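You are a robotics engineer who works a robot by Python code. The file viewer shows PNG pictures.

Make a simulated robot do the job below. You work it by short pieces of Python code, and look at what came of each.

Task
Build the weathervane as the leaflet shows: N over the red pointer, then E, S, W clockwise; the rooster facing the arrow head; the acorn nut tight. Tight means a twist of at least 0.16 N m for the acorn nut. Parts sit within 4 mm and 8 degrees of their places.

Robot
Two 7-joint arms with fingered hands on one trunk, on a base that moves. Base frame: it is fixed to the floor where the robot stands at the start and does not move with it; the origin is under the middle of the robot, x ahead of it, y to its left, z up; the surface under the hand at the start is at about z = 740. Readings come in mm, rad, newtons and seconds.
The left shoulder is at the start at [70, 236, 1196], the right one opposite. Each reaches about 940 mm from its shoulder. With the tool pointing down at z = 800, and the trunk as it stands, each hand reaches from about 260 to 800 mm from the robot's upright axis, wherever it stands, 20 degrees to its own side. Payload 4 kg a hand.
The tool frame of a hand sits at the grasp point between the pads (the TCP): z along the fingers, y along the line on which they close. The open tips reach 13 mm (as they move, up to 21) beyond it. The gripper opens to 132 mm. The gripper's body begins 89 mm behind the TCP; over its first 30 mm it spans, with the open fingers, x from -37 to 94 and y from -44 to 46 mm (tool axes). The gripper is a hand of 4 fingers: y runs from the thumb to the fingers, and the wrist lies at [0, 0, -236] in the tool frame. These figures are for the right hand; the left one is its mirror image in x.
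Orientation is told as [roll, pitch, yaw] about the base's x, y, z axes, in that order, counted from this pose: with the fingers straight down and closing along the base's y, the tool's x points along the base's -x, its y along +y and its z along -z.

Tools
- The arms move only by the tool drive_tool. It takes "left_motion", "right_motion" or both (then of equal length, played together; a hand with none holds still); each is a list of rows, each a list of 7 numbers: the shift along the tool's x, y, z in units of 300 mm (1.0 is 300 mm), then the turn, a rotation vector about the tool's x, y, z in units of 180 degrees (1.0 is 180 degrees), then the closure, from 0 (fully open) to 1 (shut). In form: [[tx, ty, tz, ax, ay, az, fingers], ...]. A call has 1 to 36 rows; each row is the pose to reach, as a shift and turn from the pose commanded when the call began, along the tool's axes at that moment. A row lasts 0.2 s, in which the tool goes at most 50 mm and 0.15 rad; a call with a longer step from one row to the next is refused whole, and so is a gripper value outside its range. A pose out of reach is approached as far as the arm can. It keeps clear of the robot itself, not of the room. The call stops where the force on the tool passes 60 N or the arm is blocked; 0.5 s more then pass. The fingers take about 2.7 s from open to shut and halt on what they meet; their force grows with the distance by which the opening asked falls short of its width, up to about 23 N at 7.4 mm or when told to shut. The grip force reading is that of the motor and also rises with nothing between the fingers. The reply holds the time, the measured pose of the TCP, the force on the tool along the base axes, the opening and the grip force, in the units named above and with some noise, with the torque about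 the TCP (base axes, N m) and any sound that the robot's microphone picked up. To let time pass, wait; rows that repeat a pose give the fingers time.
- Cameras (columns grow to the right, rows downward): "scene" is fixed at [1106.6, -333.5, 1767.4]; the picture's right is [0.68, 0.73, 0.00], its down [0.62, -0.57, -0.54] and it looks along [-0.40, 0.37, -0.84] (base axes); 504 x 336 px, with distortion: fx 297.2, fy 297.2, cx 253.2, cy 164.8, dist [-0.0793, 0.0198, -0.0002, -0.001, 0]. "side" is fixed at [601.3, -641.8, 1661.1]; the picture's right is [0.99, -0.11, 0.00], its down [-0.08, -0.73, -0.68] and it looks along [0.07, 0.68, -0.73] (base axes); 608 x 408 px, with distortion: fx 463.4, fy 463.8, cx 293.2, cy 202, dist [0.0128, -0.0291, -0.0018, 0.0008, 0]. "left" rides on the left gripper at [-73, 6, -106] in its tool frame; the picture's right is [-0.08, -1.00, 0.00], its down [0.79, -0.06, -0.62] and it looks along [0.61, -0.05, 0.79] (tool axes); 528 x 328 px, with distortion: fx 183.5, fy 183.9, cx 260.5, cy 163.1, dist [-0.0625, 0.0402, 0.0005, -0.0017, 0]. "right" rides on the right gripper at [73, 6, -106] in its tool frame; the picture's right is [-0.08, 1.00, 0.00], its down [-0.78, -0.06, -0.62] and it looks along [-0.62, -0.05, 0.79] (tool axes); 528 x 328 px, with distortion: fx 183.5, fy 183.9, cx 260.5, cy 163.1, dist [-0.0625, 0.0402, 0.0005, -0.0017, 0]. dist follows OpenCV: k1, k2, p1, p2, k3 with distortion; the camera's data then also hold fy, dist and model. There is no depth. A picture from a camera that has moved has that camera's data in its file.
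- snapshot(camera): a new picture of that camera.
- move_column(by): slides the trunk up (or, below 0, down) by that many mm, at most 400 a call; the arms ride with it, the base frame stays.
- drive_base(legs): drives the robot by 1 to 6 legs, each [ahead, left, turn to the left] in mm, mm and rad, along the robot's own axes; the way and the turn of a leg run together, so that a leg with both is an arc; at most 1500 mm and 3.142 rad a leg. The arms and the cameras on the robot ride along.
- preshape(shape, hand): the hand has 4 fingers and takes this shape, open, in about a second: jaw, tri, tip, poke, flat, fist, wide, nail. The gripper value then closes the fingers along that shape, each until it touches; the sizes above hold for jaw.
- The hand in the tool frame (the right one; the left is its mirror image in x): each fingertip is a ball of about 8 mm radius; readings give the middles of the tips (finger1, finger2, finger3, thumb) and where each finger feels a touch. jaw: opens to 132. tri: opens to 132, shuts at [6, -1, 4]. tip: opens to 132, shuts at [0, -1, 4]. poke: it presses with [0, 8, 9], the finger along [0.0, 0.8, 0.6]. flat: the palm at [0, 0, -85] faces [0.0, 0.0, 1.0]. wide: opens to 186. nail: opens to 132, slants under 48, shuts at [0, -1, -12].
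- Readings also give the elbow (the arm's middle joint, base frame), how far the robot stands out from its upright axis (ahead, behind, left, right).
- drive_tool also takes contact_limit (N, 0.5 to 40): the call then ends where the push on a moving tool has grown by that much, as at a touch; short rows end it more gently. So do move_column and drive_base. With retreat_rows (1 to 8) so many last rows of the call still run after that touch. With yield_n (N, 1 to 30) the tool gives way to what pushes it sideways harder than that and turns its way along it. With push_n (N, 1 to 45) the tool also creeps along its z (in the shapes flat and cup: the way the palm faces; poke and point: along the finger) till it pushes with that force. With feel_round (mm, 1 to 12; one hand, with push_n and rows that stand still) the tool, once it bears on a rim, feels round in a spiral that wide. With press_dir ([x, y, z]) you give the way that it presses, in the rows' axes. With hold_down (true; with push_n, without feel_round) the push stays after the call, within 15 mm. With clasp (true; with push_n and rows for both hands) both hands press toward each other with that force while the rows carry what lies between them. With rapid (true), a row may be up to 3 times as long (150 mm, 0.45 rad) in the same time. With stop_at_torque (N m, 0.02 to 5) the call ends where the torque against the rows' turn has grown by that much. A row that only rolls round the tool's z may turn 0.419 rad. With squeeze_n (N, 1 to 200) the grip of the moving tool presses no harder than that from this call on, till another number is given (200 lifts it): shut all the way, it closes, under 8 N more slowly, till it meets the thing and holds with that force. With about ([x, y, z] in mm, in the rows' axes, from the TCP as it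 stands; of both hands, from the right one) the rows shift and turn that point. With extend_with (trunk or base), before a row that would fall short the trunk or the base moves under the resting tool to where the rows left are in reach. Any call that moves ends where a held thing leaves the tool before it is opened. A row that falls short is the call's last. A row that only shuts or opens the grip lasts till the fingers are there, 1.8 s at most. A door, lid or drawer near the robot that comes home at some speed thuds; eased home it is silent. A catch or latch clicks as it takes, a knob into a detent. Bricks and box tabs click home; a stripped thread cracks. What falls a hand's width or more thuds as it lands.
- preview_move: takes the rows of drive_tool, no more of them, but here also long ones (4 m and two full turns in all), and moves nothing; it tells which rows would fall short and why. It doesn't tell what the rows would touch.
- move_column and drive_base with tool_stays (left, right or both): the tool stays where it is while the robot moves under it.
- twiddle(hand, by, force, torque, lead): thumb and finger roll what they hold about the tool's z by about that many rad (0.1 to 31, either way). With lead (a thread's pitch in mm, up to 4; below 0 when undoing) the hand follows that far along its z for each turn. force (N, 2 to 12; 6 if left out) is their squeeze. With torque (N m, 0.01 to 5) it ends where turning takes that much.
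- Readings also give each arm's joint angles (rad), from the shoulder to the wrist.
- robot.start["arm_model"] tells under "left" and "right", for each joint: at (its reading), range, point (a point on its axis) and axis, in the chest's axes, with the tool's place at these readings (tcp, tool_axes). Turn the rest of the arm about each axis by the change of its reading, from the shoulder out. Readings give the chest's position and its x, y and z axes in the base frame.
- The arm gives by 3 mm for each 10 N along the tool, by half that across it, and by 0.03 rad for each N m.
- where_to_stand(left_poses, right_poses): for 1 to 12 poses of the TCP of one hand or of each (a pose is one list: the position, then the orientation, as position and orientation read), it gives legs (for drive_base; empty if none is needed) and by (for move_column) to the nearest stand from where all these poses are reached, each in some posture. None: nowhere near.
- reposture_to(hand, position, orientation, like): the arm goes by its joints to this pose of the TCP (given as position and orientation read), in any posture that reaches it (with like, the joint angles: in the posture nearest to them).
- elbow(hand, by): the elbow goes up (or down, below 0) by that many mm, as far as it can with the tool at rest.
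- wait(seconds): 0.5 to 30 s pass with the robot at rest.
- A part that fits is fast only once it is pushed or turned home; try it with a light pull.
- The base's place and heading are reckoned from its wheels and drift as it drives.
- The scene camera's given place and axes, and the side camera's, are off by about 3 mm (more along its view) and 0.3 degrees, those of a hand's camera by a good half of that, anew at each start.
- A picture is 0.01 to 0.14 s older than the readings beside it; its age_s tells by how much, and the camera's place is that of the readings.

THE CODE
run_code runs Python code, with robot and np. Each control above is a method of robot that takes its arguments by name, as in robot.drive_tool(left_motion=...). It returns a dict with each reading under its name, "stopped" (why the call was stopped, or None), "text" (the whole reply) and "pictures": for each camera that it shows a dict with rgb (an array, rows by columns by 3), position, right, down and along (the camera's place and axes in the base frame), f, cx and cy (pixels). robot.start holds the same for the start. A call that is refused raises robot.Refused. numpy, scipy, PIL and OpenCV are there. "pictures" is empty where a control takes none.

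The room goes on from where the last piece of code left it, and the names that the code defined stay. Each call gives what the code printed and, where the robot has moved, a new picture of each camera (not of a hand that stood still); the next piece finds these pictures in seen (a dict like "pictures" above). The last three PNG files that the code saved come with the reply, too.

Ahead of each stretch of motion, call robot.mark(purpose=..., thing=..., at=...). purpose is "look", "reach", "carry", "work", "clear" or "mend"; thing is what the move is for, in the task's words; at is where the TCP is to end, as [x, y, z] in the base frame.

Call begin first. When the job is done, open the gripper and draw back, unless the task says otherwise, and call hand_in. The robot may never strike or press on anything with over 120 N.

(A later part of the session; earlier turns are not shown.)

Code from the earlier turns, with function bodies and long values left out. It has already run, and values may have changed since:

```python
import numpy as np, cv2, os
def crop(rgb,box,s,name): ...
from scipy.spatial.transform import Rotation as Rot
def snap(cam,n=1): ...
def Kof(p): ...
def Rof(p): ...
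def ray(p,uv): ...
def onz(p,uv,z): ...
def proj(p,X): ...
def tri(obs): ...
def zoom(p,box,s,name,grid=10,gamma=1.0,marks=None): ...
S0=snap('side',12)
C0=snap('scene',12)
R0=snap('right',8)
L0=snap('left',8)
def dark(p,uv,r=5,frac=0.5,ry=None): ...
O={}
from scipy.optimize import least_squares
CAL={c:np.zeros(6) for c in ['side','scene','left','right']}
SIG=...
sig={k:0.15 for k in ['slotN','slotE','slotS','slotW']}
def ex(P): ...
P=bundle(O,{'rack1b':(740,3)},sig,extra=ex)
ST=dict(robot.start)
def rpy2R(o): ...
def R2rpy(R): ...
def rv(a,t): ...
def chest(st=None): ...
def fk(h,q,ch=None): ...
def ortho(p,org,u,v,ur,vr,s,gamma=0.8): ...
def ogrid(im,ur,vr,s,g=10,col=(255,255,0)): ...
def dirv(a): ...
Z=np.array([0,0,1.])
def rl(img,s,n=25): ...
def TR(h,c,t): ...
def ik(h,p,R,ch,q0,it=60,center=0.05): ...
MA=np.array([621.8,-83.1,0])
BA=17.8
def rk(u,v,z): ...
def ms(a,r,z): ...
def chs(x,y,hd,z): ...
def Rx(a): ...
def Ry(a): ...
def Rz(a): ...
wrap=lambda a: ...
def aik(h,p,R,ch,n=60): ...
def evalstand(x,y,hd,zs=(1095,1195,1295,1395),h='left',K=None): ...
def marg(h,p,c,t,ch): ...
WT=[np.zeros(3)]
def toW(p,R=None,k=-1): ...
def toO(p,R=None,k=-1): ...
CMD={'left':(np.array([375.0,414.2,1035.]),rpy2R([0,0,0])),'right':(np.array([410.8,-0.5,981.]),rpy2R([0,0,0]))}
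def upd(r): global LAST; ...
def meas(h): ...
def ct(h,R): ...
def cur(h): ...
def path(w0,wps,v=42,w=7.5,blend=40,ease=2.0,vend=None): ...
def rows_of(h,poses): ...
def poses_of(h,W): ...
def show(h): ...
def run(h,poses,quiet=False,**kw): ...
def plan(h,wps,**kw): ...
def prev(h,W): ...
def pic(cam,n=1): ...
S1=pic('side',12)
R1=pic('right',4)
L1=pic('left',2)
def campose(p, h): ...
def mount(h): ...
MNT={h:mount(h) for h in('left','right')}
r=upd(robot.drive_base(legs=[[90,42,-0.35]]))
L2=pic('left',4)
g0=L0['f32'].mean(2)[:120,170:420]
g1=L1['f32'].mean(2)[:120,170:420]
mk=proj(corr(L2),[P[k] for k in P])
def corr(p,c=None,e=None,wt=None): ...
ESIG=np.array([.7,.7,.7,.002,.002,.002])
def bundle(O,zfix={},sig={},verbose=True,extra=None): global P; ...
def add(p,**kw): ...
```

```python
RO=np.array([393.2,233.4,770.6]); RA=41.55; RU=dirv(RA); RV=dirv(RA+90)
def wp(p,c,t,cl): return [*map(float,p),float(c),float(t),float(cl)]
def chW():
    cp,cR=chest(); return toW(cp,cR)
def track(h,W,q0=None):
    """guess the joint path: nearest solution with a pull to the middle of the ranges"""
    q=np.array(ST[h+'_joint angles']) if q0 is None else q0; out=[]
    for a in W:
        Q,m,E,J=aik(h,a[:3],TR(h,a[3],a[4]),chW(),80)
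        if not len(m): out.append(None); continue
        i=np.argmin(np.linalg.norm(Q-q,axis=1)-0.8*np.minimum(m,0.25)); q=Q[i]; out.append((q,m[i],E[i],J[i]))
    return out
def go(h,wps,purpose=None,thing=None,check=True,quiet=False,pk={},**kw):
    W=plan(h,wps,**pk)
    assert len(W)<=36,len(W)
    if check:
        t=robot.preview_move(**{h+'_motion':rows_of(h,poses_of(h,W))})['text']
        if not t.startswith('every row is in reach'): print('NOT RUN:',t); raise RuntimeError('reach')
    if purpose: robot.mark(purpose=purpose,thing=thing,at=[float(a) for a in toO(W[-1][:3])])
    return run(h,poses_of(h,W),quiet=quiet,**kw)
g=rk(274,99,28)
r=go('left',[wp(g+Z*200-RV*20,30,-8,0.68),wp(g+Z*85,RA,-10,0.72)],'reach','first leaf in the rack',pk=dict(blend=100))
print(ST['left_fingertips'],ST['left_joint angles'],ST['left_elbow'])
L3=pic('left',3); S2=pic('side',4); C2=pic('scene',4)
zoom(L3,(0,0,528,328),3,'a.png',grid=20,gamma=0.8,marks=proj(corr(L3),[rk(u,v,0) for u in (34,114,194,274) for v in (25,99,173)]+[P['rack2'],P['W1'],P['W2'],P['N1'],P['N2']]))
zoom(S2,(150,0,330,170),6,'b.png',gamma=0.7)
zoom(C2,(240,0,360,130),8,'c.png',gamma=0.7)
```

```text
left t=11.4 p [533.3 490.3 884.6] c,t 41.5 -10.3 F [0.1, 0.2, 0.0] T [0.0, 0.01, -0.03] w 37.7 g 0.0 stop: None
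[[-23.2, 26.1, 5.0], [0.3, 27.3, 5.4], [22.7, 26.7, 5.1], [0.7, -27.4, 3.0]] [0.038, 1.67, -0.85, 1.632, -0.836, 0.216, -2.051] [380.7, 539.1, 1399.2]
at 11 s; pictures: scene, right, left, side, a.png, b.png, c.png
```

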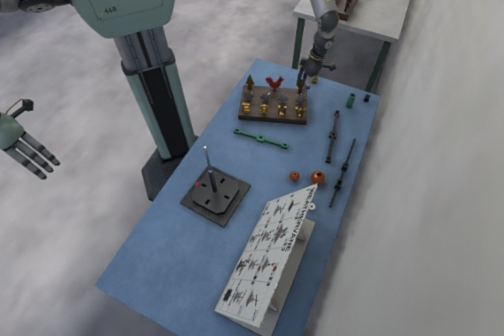

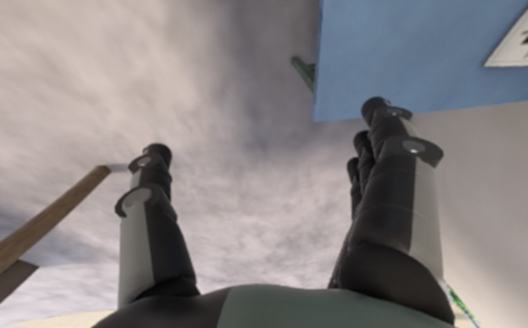

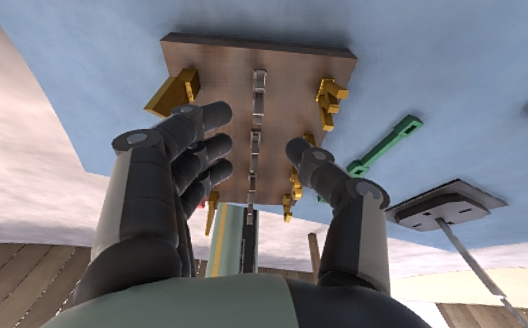

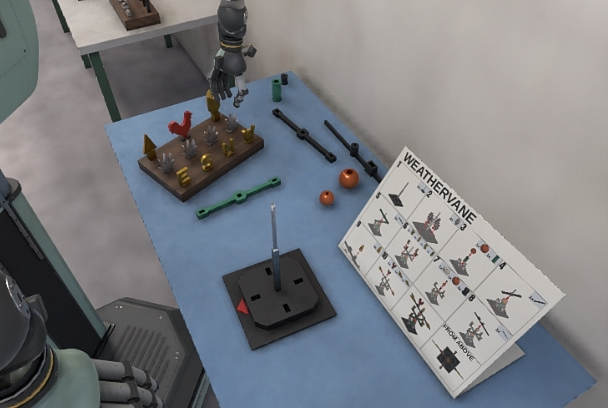

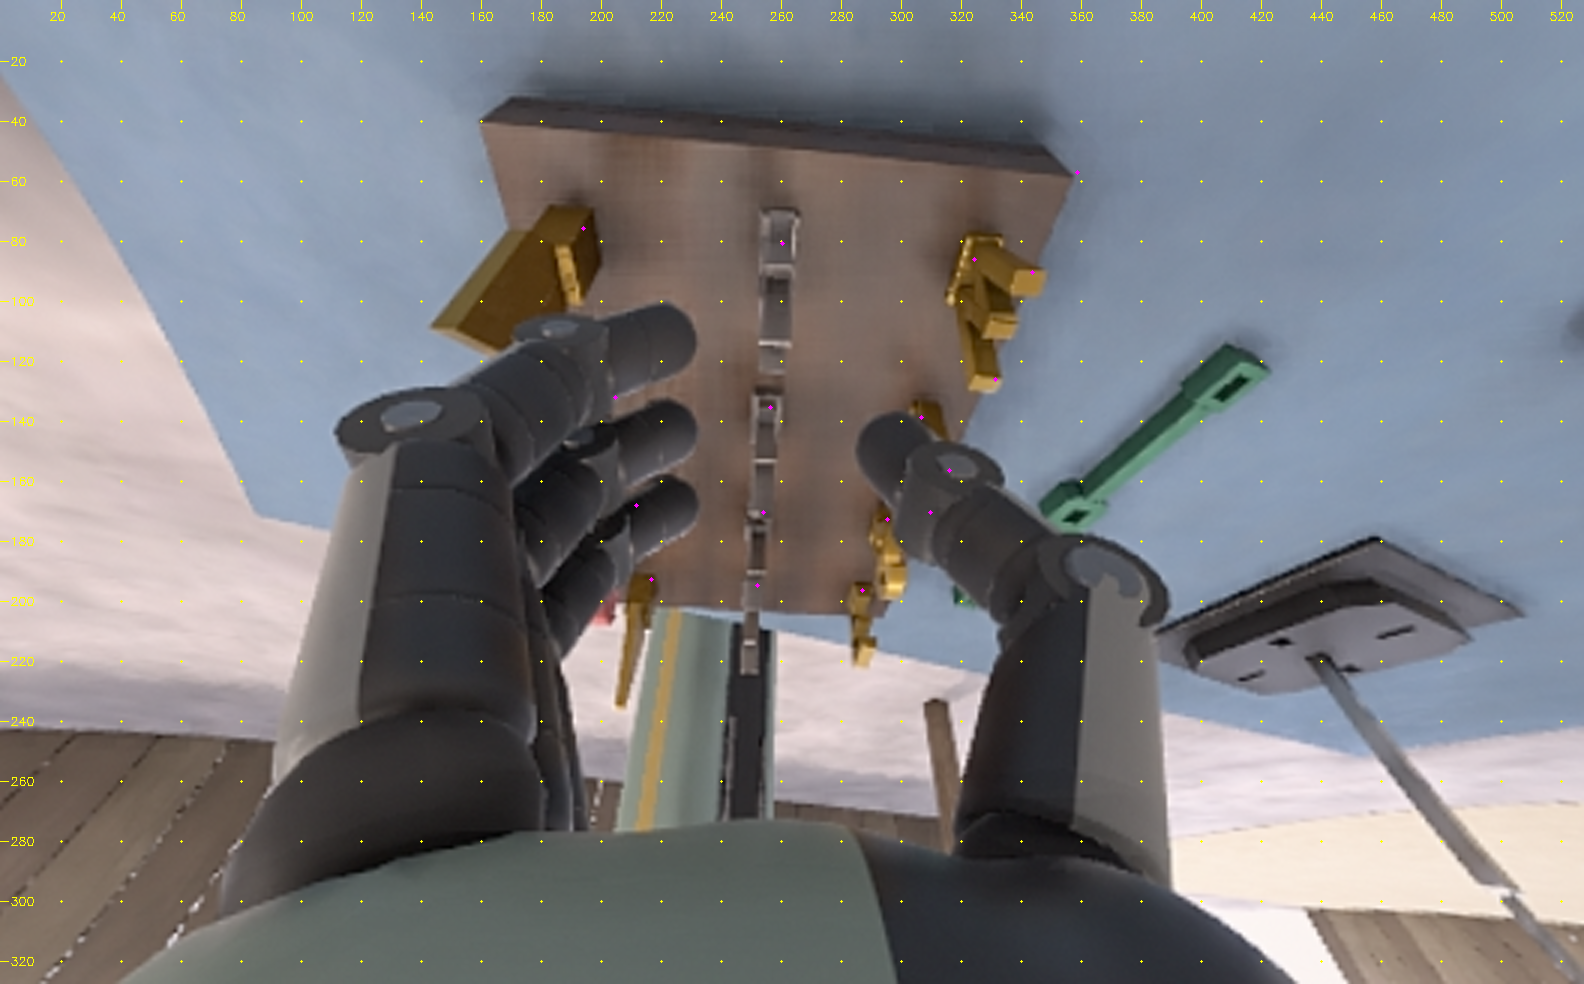

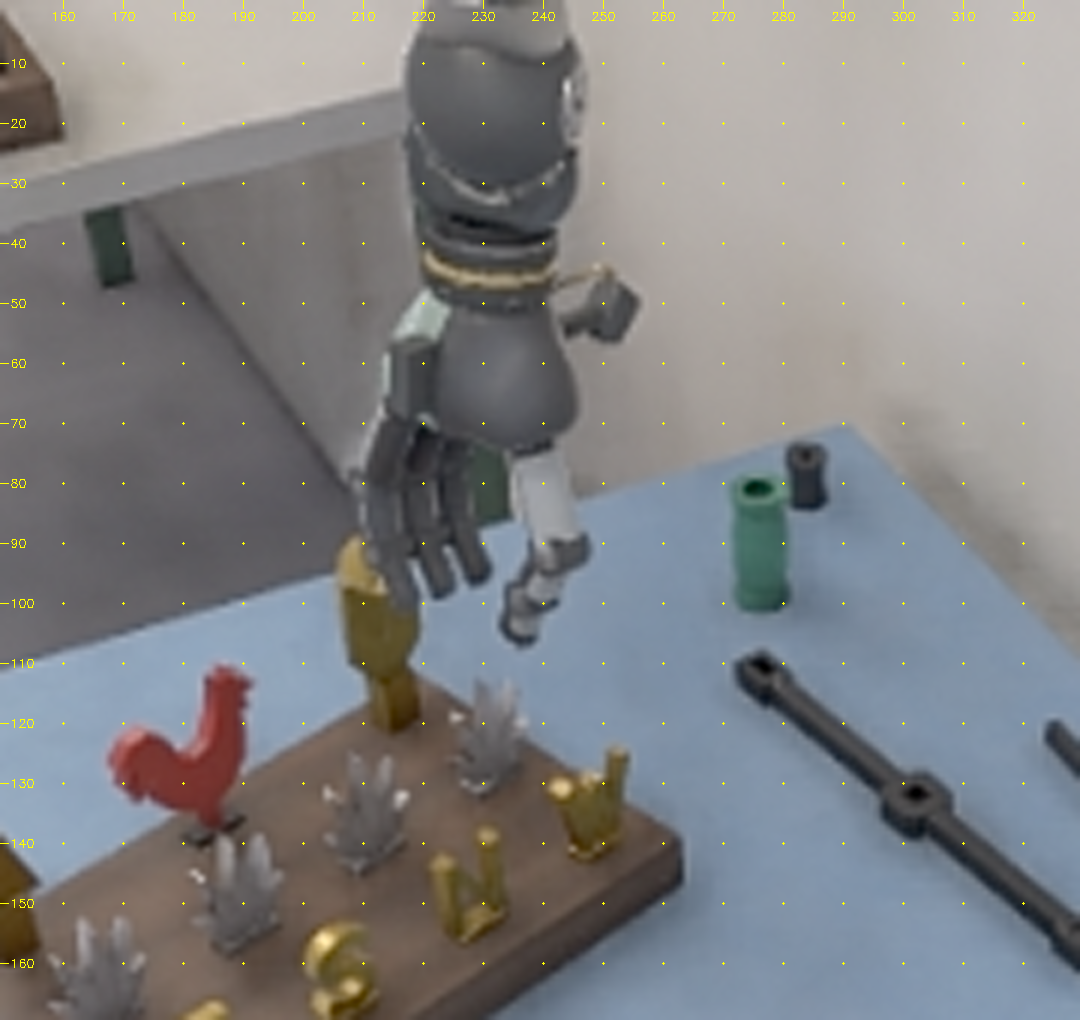

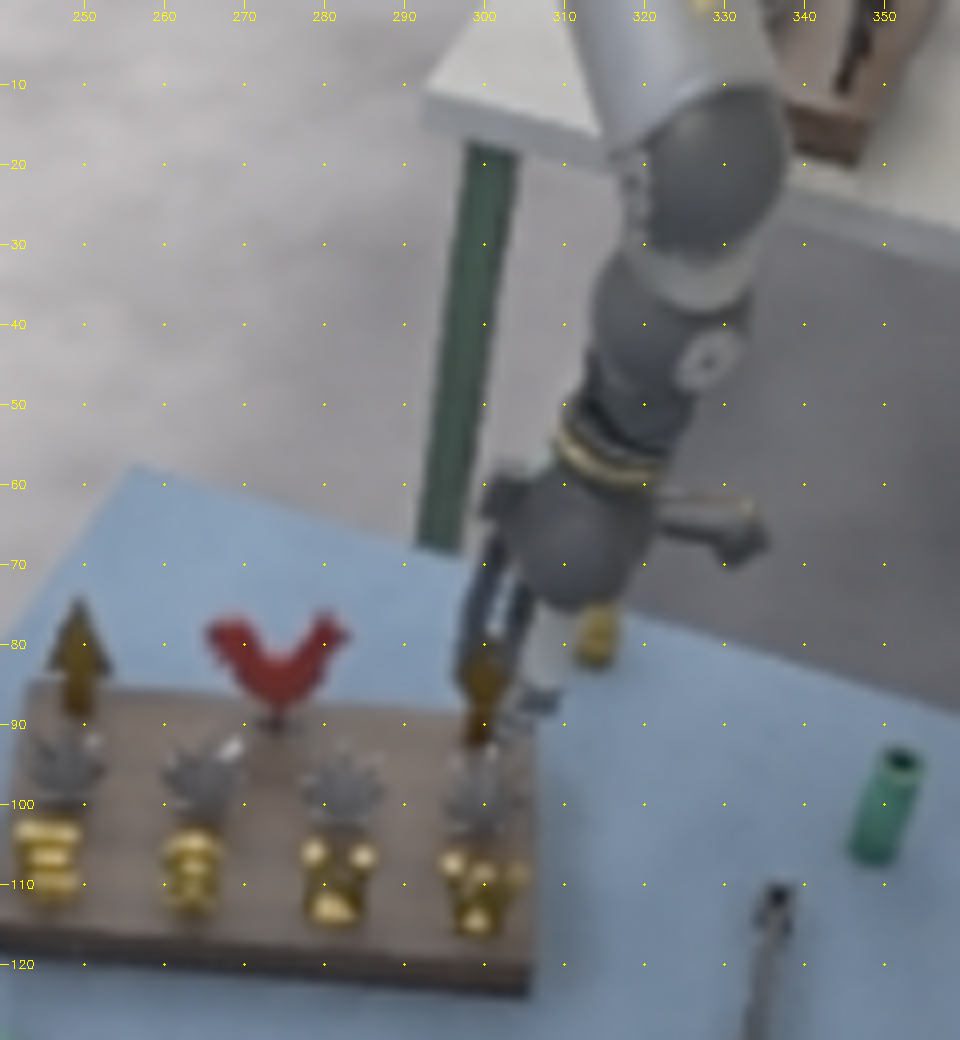

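```python
def toolcam(h='left',p=None):
    Rc,pc=MNT[h]; q=dict(p or L3); q['position']=pc; q['right'],q['down'],q['along']=Rc.T; q['k']=0; q['cam']=h
    return corr(q,e=np.zeros(6))
def onplane(q,uv,n,d):
    o,r=ray(q,uv); n=np.array(n,float); return o+r*(d-o@n)/(r@n)
TC=toolcam()
for nm,uv,x in [('f1 tip',(220,113),-23),('f2 tip',(221,143),0),('f3 tip',(222,168),23),('f1 dist',(186,109),-32),('f1 mid',(137,137.5),-33),('f1 out',(112,145),-33),('th tip',(297,149),0),('th dist',(318,155),-10),('th mid',(367,189),-11),('th out',(389,198),-11)]:
    print(nm,onplane(TC,uv,[1,0,0],x).round(1))
print(proj(TC,ST['left_fingertips']).round(1))
zoom(L3,(140,20,370,135),7,'a.png',gamma=0.8)
zoom(L3,(330,100,528,320),6,'b.png',gamma=0.8,marks=proj(corr(L3),list(P.values())))
```

```text
f1 tip [-23.   27.5   6.7]
f2 tip [ 0.  28.2  6.9]
f3 tip [23.  28.6  6.3]
f1 dist [-32.   42.1 -11.6]
f1 mid [-33.   50.5 -44.5]
f1 out [-33.   56.3 -50.6]
th tip [  0.  -27.2   5.4]
th dist [-10.  -35.  -15.3]
th mid [-11.  -52.8 -43.7]
th out [-11.  -61.3 -49.1]
[[221.8 113.9]
 [221.9 144.5]
 [224.1 168.8]
 [297.5 151.6]]
Traceback (most recent call last):
  File "code20", line 12, in <module>
    zoom(L3,(330,100,528,320),6,'b.png',gamma=0.8,marks=proj(corr(L3),list(P.values())))
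    ~~~~^^^^^^^^^^^^^^^^^^^^^^^^^^^^^^^^^^^^^^^^^^^^^^^^^^^^^^^^^^^^^^^^^^^^^^^^^^^^^^^^
  File "code2", line 46, in zoom
    cv2.circle(im,(int((u-x0+.5)*s),int((v-y0+.5)*s)),2,(255,0,255),-1)
    ~~~~~~~~~~^^^^^^^^^^^^^^^^^^^^^^^^^^^^^^^^^^^^^^^^^^^^^^^^^^^^^^^^^
cv2.error: OpenCV(4.12.0) :-1: error: (-5:Bad argument) in function 'circle'
> Overload resolution failed:
>  - Can't parse 'center'. Sequence item with index 0 has a wrong type
>  - Can't parse 'center'. Sequence item with index 0 has a wrong type
at 11 s; pictures: a.png
```

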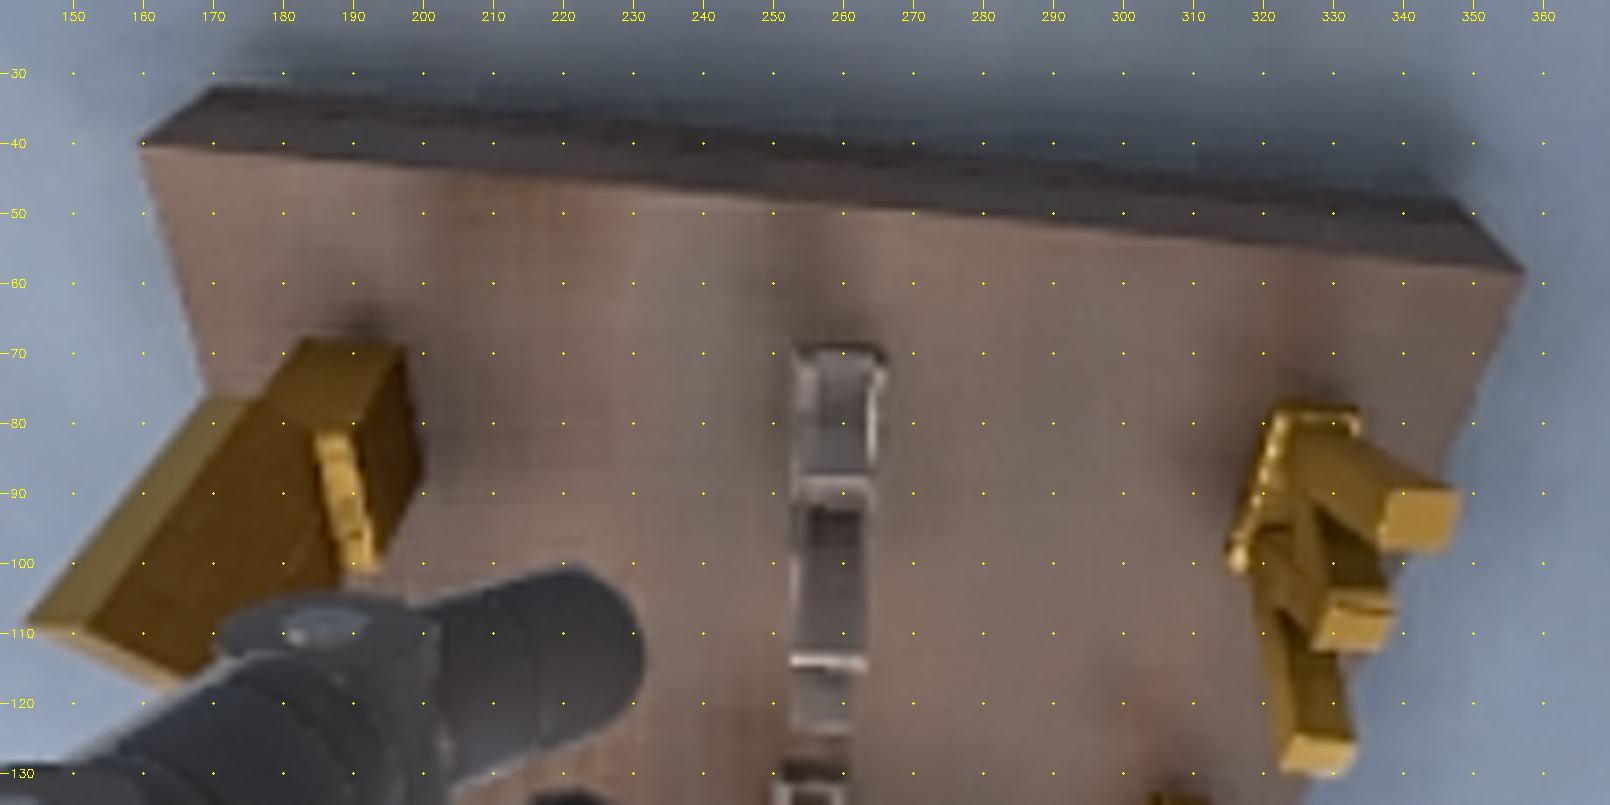

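```python
_zoom=zoom
def zoom(p,box,s,name,grid=10,gamma=0.8,marks=None):
    if marks is not None:
        marks=np.array(marks); marks=marks[(np.abs(marks)<2000).all(1)]
    return _zoom(p,box,s,name,grid,gamma,marks)
zoom(L3,(330,100,528,320),6,'b.png',gamma=0.8,marks=proj(corr(L3),list(P.values())))
zoom(L3,(190,150,330,245),8,'a.png',gamma=0.8,marks=proj(corr(L3),list(P.values())))
```

```text
at 11 s; pictures: b.png, a.png
```

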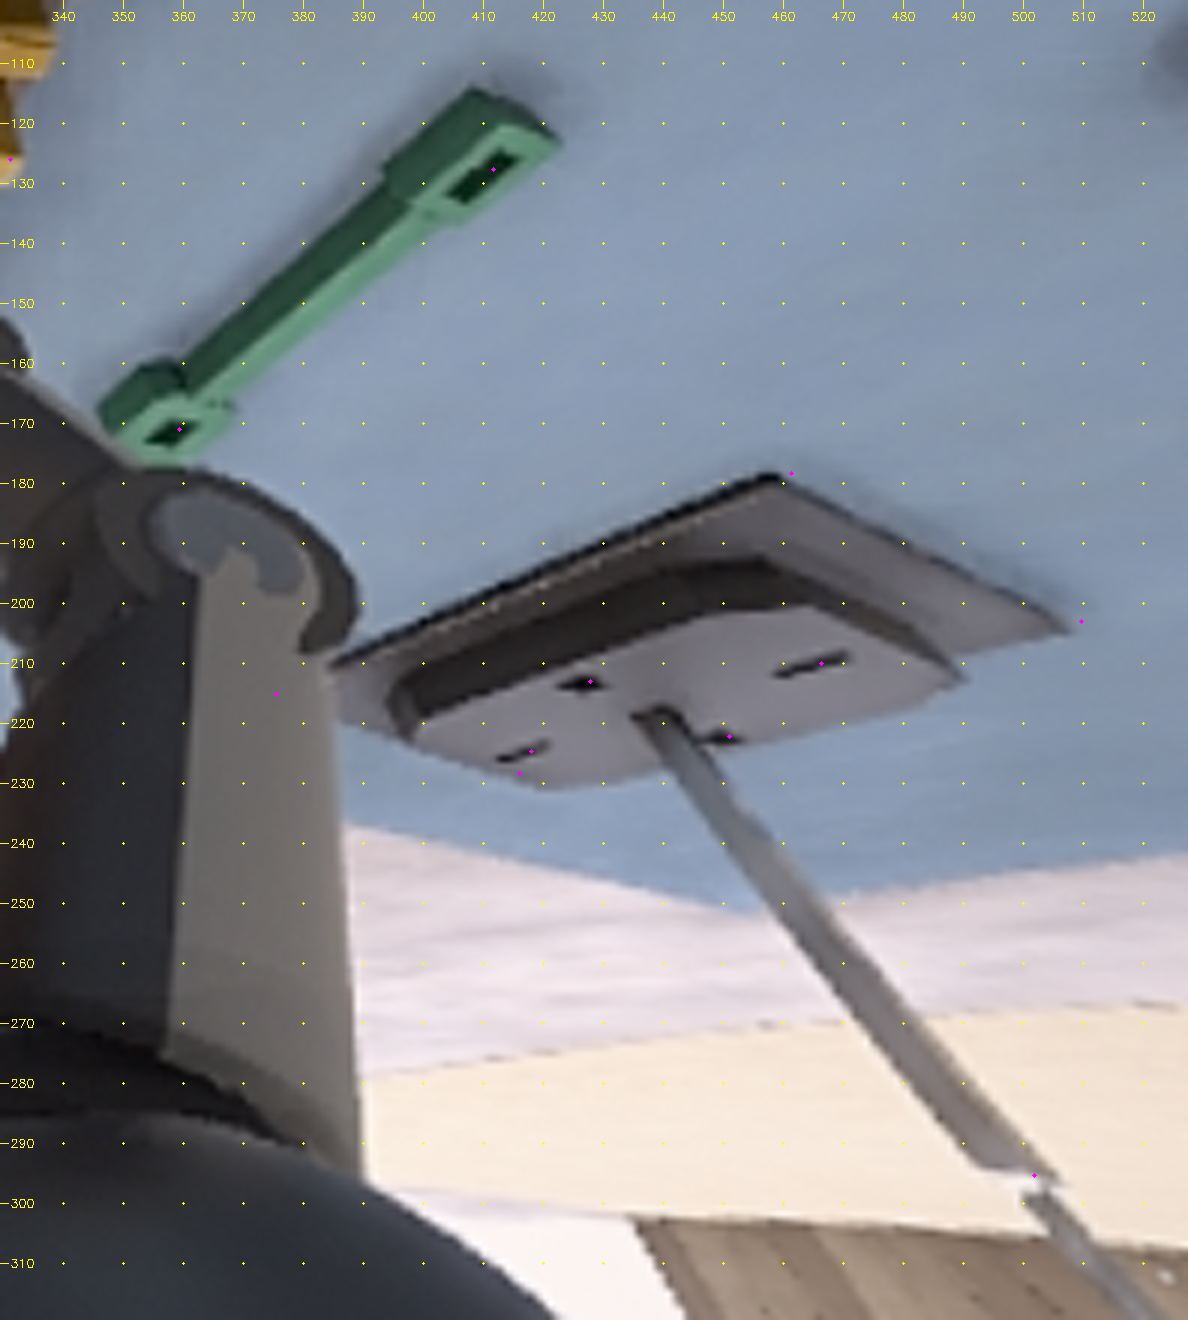

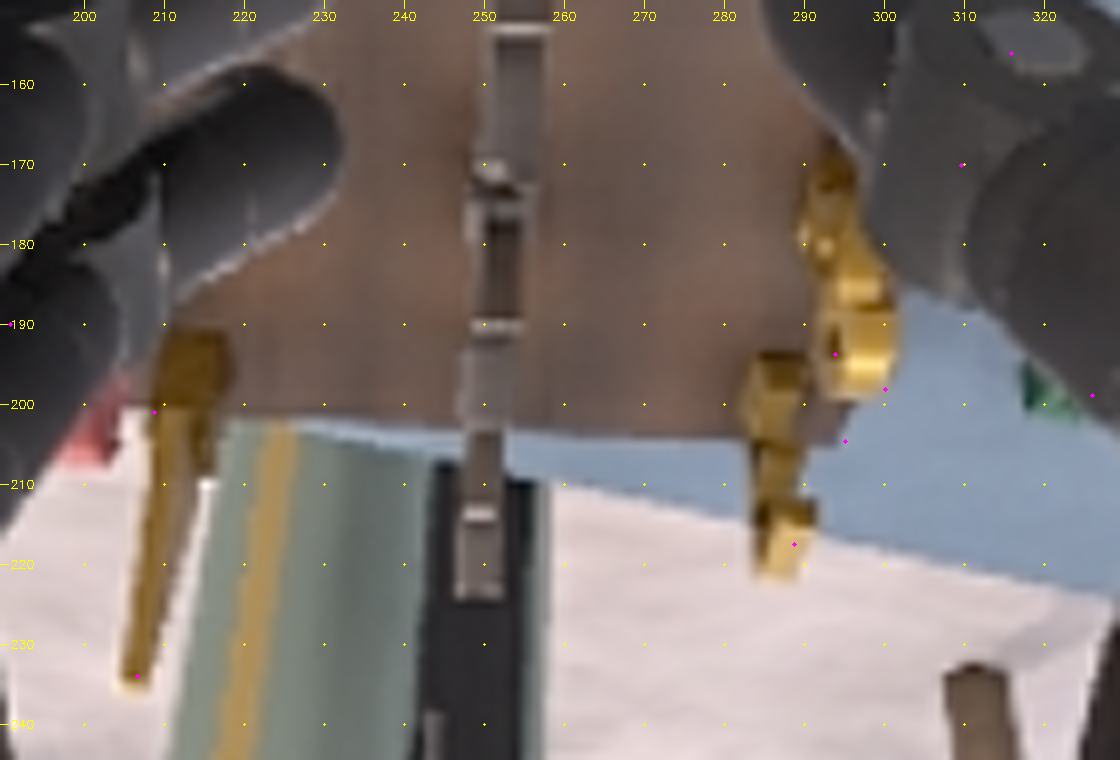

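```python
for k in ['Stop','comb','rack3','tailL','N1','N2']: O.pop(k,None)
O['Etop']=O['Etop'][1:]+[(S1,(181.5,169.6))]
add(L3,rack2=(357.5,58.3),rack4=(159,39.8),rack2b=(347.3,48),rack4b=(170,32),W2=(342.4,93.8),W1=(327.8,127.3),tailR=(147.5,109.3),g2=(410,129),gc=(358,171.6),slotS=(464.7,210.2),slotE=(426.5,213.4),slotN=(416.6,224.8),pl2=(458.7,179.6),pl3=(508,204.5),headtip=(206.4,235.3),rack1=(294,205.1),Etop=(287.5,217.5),shoulder=(500.3,296))
add(S1,rack3=(137,160.3),rack4=(218.5,111.2),rack2b=(263,146.7),headtip=(144.6,133.3)); add(C0,rack3=(243.2,84.6),rack4=(306.3,89.5),rack2b=(305.6,124))
sig.update(rack3=.7,rack4=.5)
def ex(P):
    zs=np.array([P[k][2] for k in ['slotN','slotE','slotS','slotW']]); zp=np.array([P[k][2] for k in ['pl1','pl2','pl3','pl4']])
    zg=np.array([P[k][2] for k in ['g1','gc','g2','b1','bc','b2']]); zr=np.array([P[k][2] for k in ['rack1','rack2','rack3','rack4']]); zb=np.array([P[k][2] for k in ['rack1b','rack2b','rack4b','tabFL']])
    return np.r_[(zs-zs.mean())/.2,(zp-zp.mean())/.3,(zg-zg.mean())/.5,(zr-zr.mean())/.3,(zb-zb.mean())/.5,(P['tip']-P['shoulder'])[:2]/.5,(P['shoulder']-sum(P[k] for k in ['slotN','slotE','slotS','slotW'])/4)[:2]/.4,
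      (P['rack2']-P['rack2b'])[:2]/.3,(P['rack4']-P['rack4b'])[:2]/.3,(P['rack1']-P['rack1b'])[:2]/.3,(P['rack1']+P['rack4']-P['rack2']-P['rack3'])[:2]/.3]
O['rack4b'].append((L3,(170,32)))
def BUN(v=()): bundle(O,{'rack1b':(740,3)},sig,verbose=v,extra=ex)
O['rack4b']=O['rack4b'][:1]
def BUN(v=()): bundle(O,{'rack1b':(740,3),'rack4b':(740,5)},sig,verbose=v,extra=ex)
BUN(['rack1','rack2','rack3','rack4','rack2b','rack4b','W1','W2','tailR','headtip','Etop','slotN','slotS','slotE','slotW','g2','gc','shoulder','tip'])
def setrack():
    global RO,RA,RU,RV,RC
    d=P['rack2']-P['rack1']+P['rack4']-P['rack3']; RA=np.degrees(np.arctan2(d[1],d[0])); RU=dirv(RA); RV=dirv(RA+90)
    RC=(P['rack1']+P['rack2']+P['rack3']+P['rack4'])/4; RO=RC-RU*154-RV*99
    print('rack',RA,RO,np.linalg.norm(d)/2,(P['rack4']-P['rack2'])@RV)
setrack()
def inr(X): X=np.array(X)-RO; return np.array([X@RU,X@RV,X[2]]).round(1)
q=corr(L3)
for nm,uv,z in [('foot L',(252.7,69.5),2),('foot R',(266,70),2),('top L',(252.6,113.6),66),('top R',(263.1,114.3),66),('tail',(182.5,68),0),('tail',(197.3,69),0),('W',(322,78),2),('W',(333.8,78.4),2)]: print(nm,inr(onz(q,uv,RO[2]+z)))
for k in ('W1','W2','Etop','tailR','headtip'): print(k,inr(P[k]))
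print(inr(toW(*meas('left'))[0]),inr(cur('left')[:3]))
```

```text
side [-0.7  0.1 -1.6] [-0.23 -0.25  0.06]; scene [ 0.5  0.9 -2.3] [0.25 0.01 0.05]; left [1.6 1.1 1. ] [-0.1   0.07  0.04]; right [ 1.2 -0.5  3. ] [-0.07 -0.03 -0.02]; 
WT [(array([-0.7, -1.8]), np.float64(0.43))]
e [(array([-0. ,  0.2, -0. ]), array([-0.5, -0.5,  0.4])), (array([ 0.1, -0.1, -0. ]), array([-0. ,  0.8, -0.5])), (array([0.1, 0.1, 0.1]), array([-0.3,  0.2,  0.4]))]
slotN [571.7 -99.2 768.7] [0.1 0.1 0.2 0.  0.2]
slotE [605.1 -33.5 768.7] [0.  0.2 0.1 0. ]
slotS [670.7 -67.6 768.8] [0.1 0.1 0.1 0.1]
slotW [ 637.1 -132.7  768.7] [0.1 0.1 0. ]
tip [ 621.4  -83.4 1049.5] [0.2 0.4]
shoulder [621.4 -83.4 917.5] [0.4 0.4 0.4 0.4]
gc [544.  229.  755.7] [0.2 0.2 0.1 0.1]
g2 [643.  276.4 755.8] [0.2 0.3 0.1 0.1]
rack1 [392.7 233.2 771.6] [0.6 0.1 0.2 0.2 0.3 0. ]
rack2 [623.  436.6 771.8] [0.9 0.6 0.6 0.5 0.5]
headtip [303.4 387.  859.7] [0.1 0.4 0.6 0.5 0.5]
tailR [498.8 557.5 870.1] [0.2 0.6 0.2 0. ]
Etop [401.1 274.6 818.9] [0.3 0.4 0.7 0.4 0.7 0.4]
W1 [567.6 419.5 820.8] [0.  0.3 0.7 0.2 0.5]
W2 [595.4 444.2 820.4] [0.4 0.1 0.4 0.5 0.2]
rack4 [491.6 585.1 771.7] [0.2 0.5 0.4]
rack2b [623.  436.8 741.3] [0.5 0.4 0.5]
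rack4b [491.6 585.  741.6] [0.2]
rack3 [261.3 381.6 771.7] [0.3 0.3]
rack 41.45463645728194 [392.28384233 232.96893774 771.69798758] 307.3195247783706 198.2564221541256
foot L [287.6 106.2   2. ]
foot R [288.2  92.1   2. ]
top L [275.3 103.1  66. ]
top R [275.3  93.9  66. ]
tail [282.7 181.6   0. ]
tail [282.8 165.8   0. ]
W [285.3  30.    2. ]
W [286.1  16.9   2. ]
W1 [254.9  23.8  49.1]
W2 [292.1  23.8  48.7]
Etop [34.1 25.4 47.2]
tailR [294.6 172.7  98.4]
headtip [ 35.4 174.3  88. ]
[276.8  98.6 112.9] [275.6  98.2 111.9]
at 11 s; pictures: none, as the robot has not moved
```

```python
def tcp_for(pt,c,t,h='left',off=(0,0,4.5)): return np.array(pt,float)-TR(h,c,t)@np.array(off,float)
def grip(h,cl,**kw):
    p,R=toW(*CMD[h]); r=run(h,[(p,R,cl)],**kw); touch(h); return r
def touch(h):
    print({k:v for k,v in LAST.items() if k.startswith(h) and ('touch' in k or 'finger' in k)},{k:v for k,v in LAST.items() if 'sound' in k or 'heard' in k})
g=tcp_for(rk(274,99,29),RA,-10)
r=go('left',[wp(g,RA,-10,0.78)],pk=dict(v=28),purpose='reach',thing='first leaf in the rack')
r=grip('left',1.0); print(r['text'])
L4=pic('left',2); zoom(L4,(150,40,370,240),5,'a.png')
```

```text
left t=12.9 p [534.  490.2 805.1] c,t 41.5 -10.4 F [-0.6, -0.9, 0.3] T [0.01, 0.01, 0.03] w 27.5 g 0.0 stop: None
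left t=14.6 p [533.8 490.6 805. ] c,t 41.4 -10.4 F [-0.6, 0.2, -0.4] T [0.04, 0.03, -0.01] w 7.7 g 22.9 stop: None
{'left_fingertips': [[-24.3, 10.1, 5.6], [0.2, 9.8, 4.9], [22.7, 10.1, 5.0], [0.6, -12.7, 2.9]], 'left_touch': [[-20.6, 4.8, 4.2], [0.5, 3.7, 5.0], [22.7, 4.3, 5.2], [0.2, -6.0, 3.4]]} {}
clock: 14.6
left_position: [538.2, 488.3, 805.0]
left_orientation: [0.002, 0.182, 0.716]
left_contact_force: [-0.6, 0.2, -0.4]
left_mean force: [-0.12, 0.14, 0.23]
left_torque: [0.04, 0.03, -0.01]
left_width: 7.7
left_grip_force: 22.9
left_shape: jaw
left_fingertips: [[-24.3, 10.1, 5.6], [0.2, 9.8, 4.9], [22.7, 10.1, 5.0], [0.6, -12.7, 2.9]]
left_touch: [[-20.6, 4.8, 4.2], [0.5, 3.7, 5.0], [22.7, 4.3, 5.2], [0.2, -6.0, 3.4]]
left_joint angles: [0.042, 1.443, -0.838, 1.419, -0.869, 0.129, -2.183]
left_elbow: [380.1, 533.0, 1320.2]
right_position: [400.2, -481.4, 1154.9]
right_orientation: [-0.004, -0.001, -1.22]
right_contact_force: [0.7, 0.8, -0.5]
right_mean force: [0.24, 0.13, -0.1]
right_torque: [0.01, -0.01, -0.04]
right_width: 132.3
right_grip_force: 0.1
right_shape: jaw
right_fingertips: [[23.2, 74.0, 4.9], [-0.2, 73.1, 4.2], [-22.9, 74.4, 5.2], [-0.2, -75.1, 3.9]]
right_joint angles: [2.323, 1.072, -2.269, 1.995, -1.421, 0.295, 1.693]
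right_elbow: [118.7, -548.4, 1498.5]
left joints allow a turn about the tool's z of: [0.873, -5.585]
trunk travel left (down, up): [-865.0, 75.0]
robot x, y, heading: [95.1, 20.8, -0.348]
stands out: [543.0, 288.0, 700.0, 610.0]
chest position: [98.2, 24.9, 1385.2]
chest axes: [[0.9396, -0.3423, -0.0022], [0.3423, 0.9396, -0.0008], [0.0024, 0.0, 1.0]]
at 15 s; pictures: scene, left, side, a.png
```

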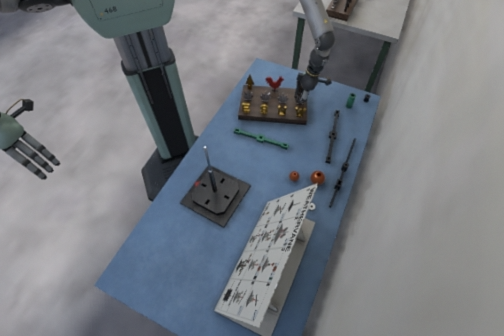

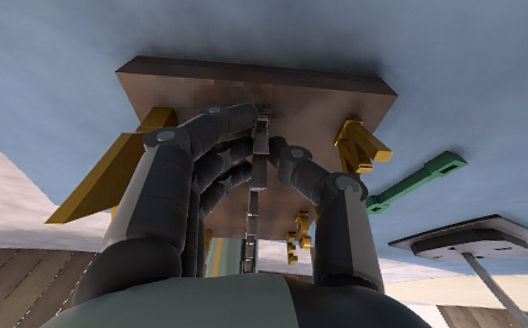

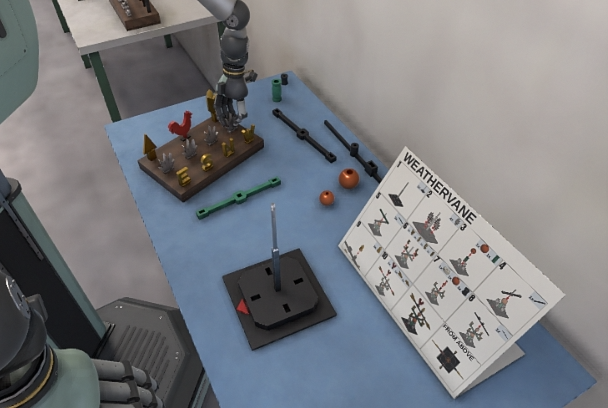

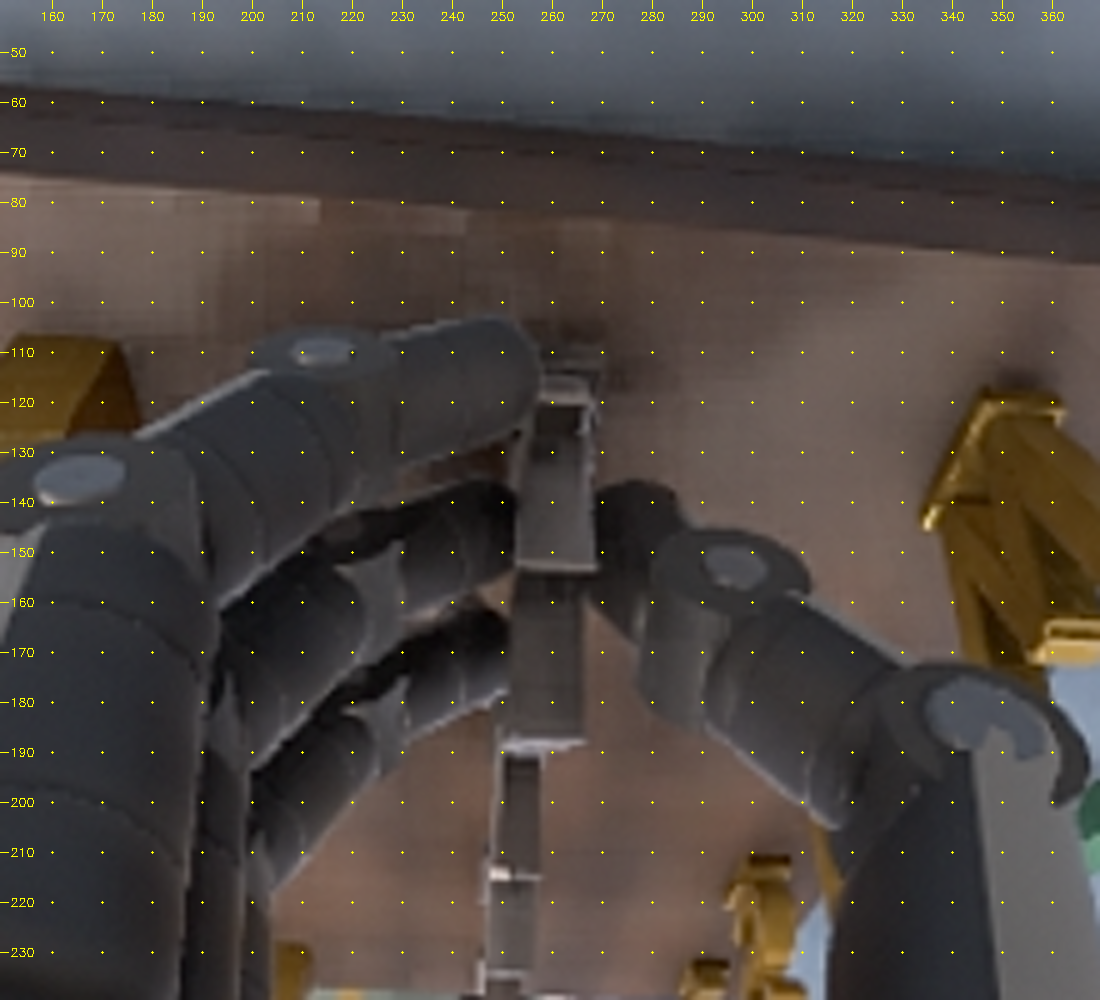

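```python
def blend(h,a=0.35):
    """pull the believed commanded pose towards the readings (free air only)"""
    p,R=CMD[h]; pm,Rm=meas(h)
    if h in LAST['pictures']:
        pc,Rc=campose(LAST['pictures'][h],h); pm=(pm+pc)/2; w=(Rot.from_matrix(Rm@R.T).as_rotvec()+Rot.from_matrix(Rc@R.T).as_rotvec())/2
    else: w=Rot.from_matrix(Rm@R.T).as_rotvec()
    print('  dev',(pm-p).round(1),(w*1000).round(1))
    CMD[h]=(p+a*(pm-p),Rot.from_rotvec(a*w).as_matrix()@R)
def setbase():
    global MA,BA,BZ,SR
    MA=(P['slotN']+P['slotE']+P['slotS']+P['slotW'])/4; BZ=MA[2]; MA=MA*[1,1,0]
    d=P['slotS']-P['slotN']; e=P['slotE']-P['slotW']; BA=(np.degrees(np.arctan2(d[1],d[0]))+np.degrees(np.arctan2(e[1],e[0]))-90)/2; SR=(np.linalg.norm(d)+np.linalg.norm(e))/4
    print('base',MA,BZ,BA,SR)
setbase()
def segd(p,a,b):
    t=np.clip((p-a)@(b-a)/((b-a)@(b-a)),0,1); return np.linalg.norm(p-a-t*(b-a))
def armgap(h,q=None,pts=None,dz=0):
    q=ST[h+'_joint angles'] if q is None else q
    t,R,J,_=fk(h,q,chW()); J=J+Z*dz; t=t+Z*dz
    pts=[ms(0,0,z) for z in np.arange(900,1050,10.)] if pts is None else pts
    caps=[(J[1],J[3],57),(J[3],J[4],48),(J[4],J[5],40),(J[5],t-R[:,2]*138,38),(t-R[:,2]*138,t-R[:,2]*100,46)]
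    return [round(min(segd(p,a,b) for p in pts)-r-4) for a,b,r in caps]
blend('left',0.6)
G1=cur('left')
hs=tcp_for(ms(BA,SR,BZ+29+42),BA,-10)
r=go('left',[wp(G1[:3]+Z*105,RA,-10,1),wp(hs+dirv(BA+90)*130+dirv(BA)*15+Z*55,BA+5,-10,1),wp(hs+dirv(BA)*4+Z*25,BA,-10,1),wp(hs,BA,-10,1)],'carry','first leaf to the far slot of the base',pk=dict(blend=[30,100,25],v=36))
blend('left'); touch('left'); print(ST['left_joint angles'],armgap('left'),armgap('left',dz=-42))
L5=pic('left',3); S3=pic('side',3)
zoom(L5,(150,0,370,200),6,'a.png',marks=proj(corr(L5),list(P.values())))
zoom(S3,(220,170,370,330),6,'b.png')
```

```text
base [621.1388242  -83.25671024   0.        ] 768.7167734064666 17.787670362147466 52.0325295792304
  dev [ 1.1  1.5 -0.1] [-3.4  6.9 -0.3]
left t=20.0 p [671.9 -66.9 842.8] c,t 17.8 -9.9 F [0.6, 0.1, 0.0] T [0.0, 0.02, 0.02] w 6.0 g 22.9 stop: None
  dev [ 0.4  0.2 -1.3] [ 1.7 -2.1 -0.1]
{'left_fingertips': [[-24.3, 10.1, 5.6], [0.2, 9.8, 4.9], [22.7, 10.1, 5.0], [0.6, -12.7, 2.9]], 'left_touch': [[-20.9, 4.8, 3.9], [0.3, 5.6, 5.4], [23.3, 4.1, 5.2], [0.1, -4.9, 3.0]]} {}
[1.258, 0.222, -1.805, 0.899, -1.182, 0.11, -1.787] [277, 99, 55, 32, 18] [249, 69, 47, 32, 18]
at 20 s; pictures: scene, left, side, a.png, b.png
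```

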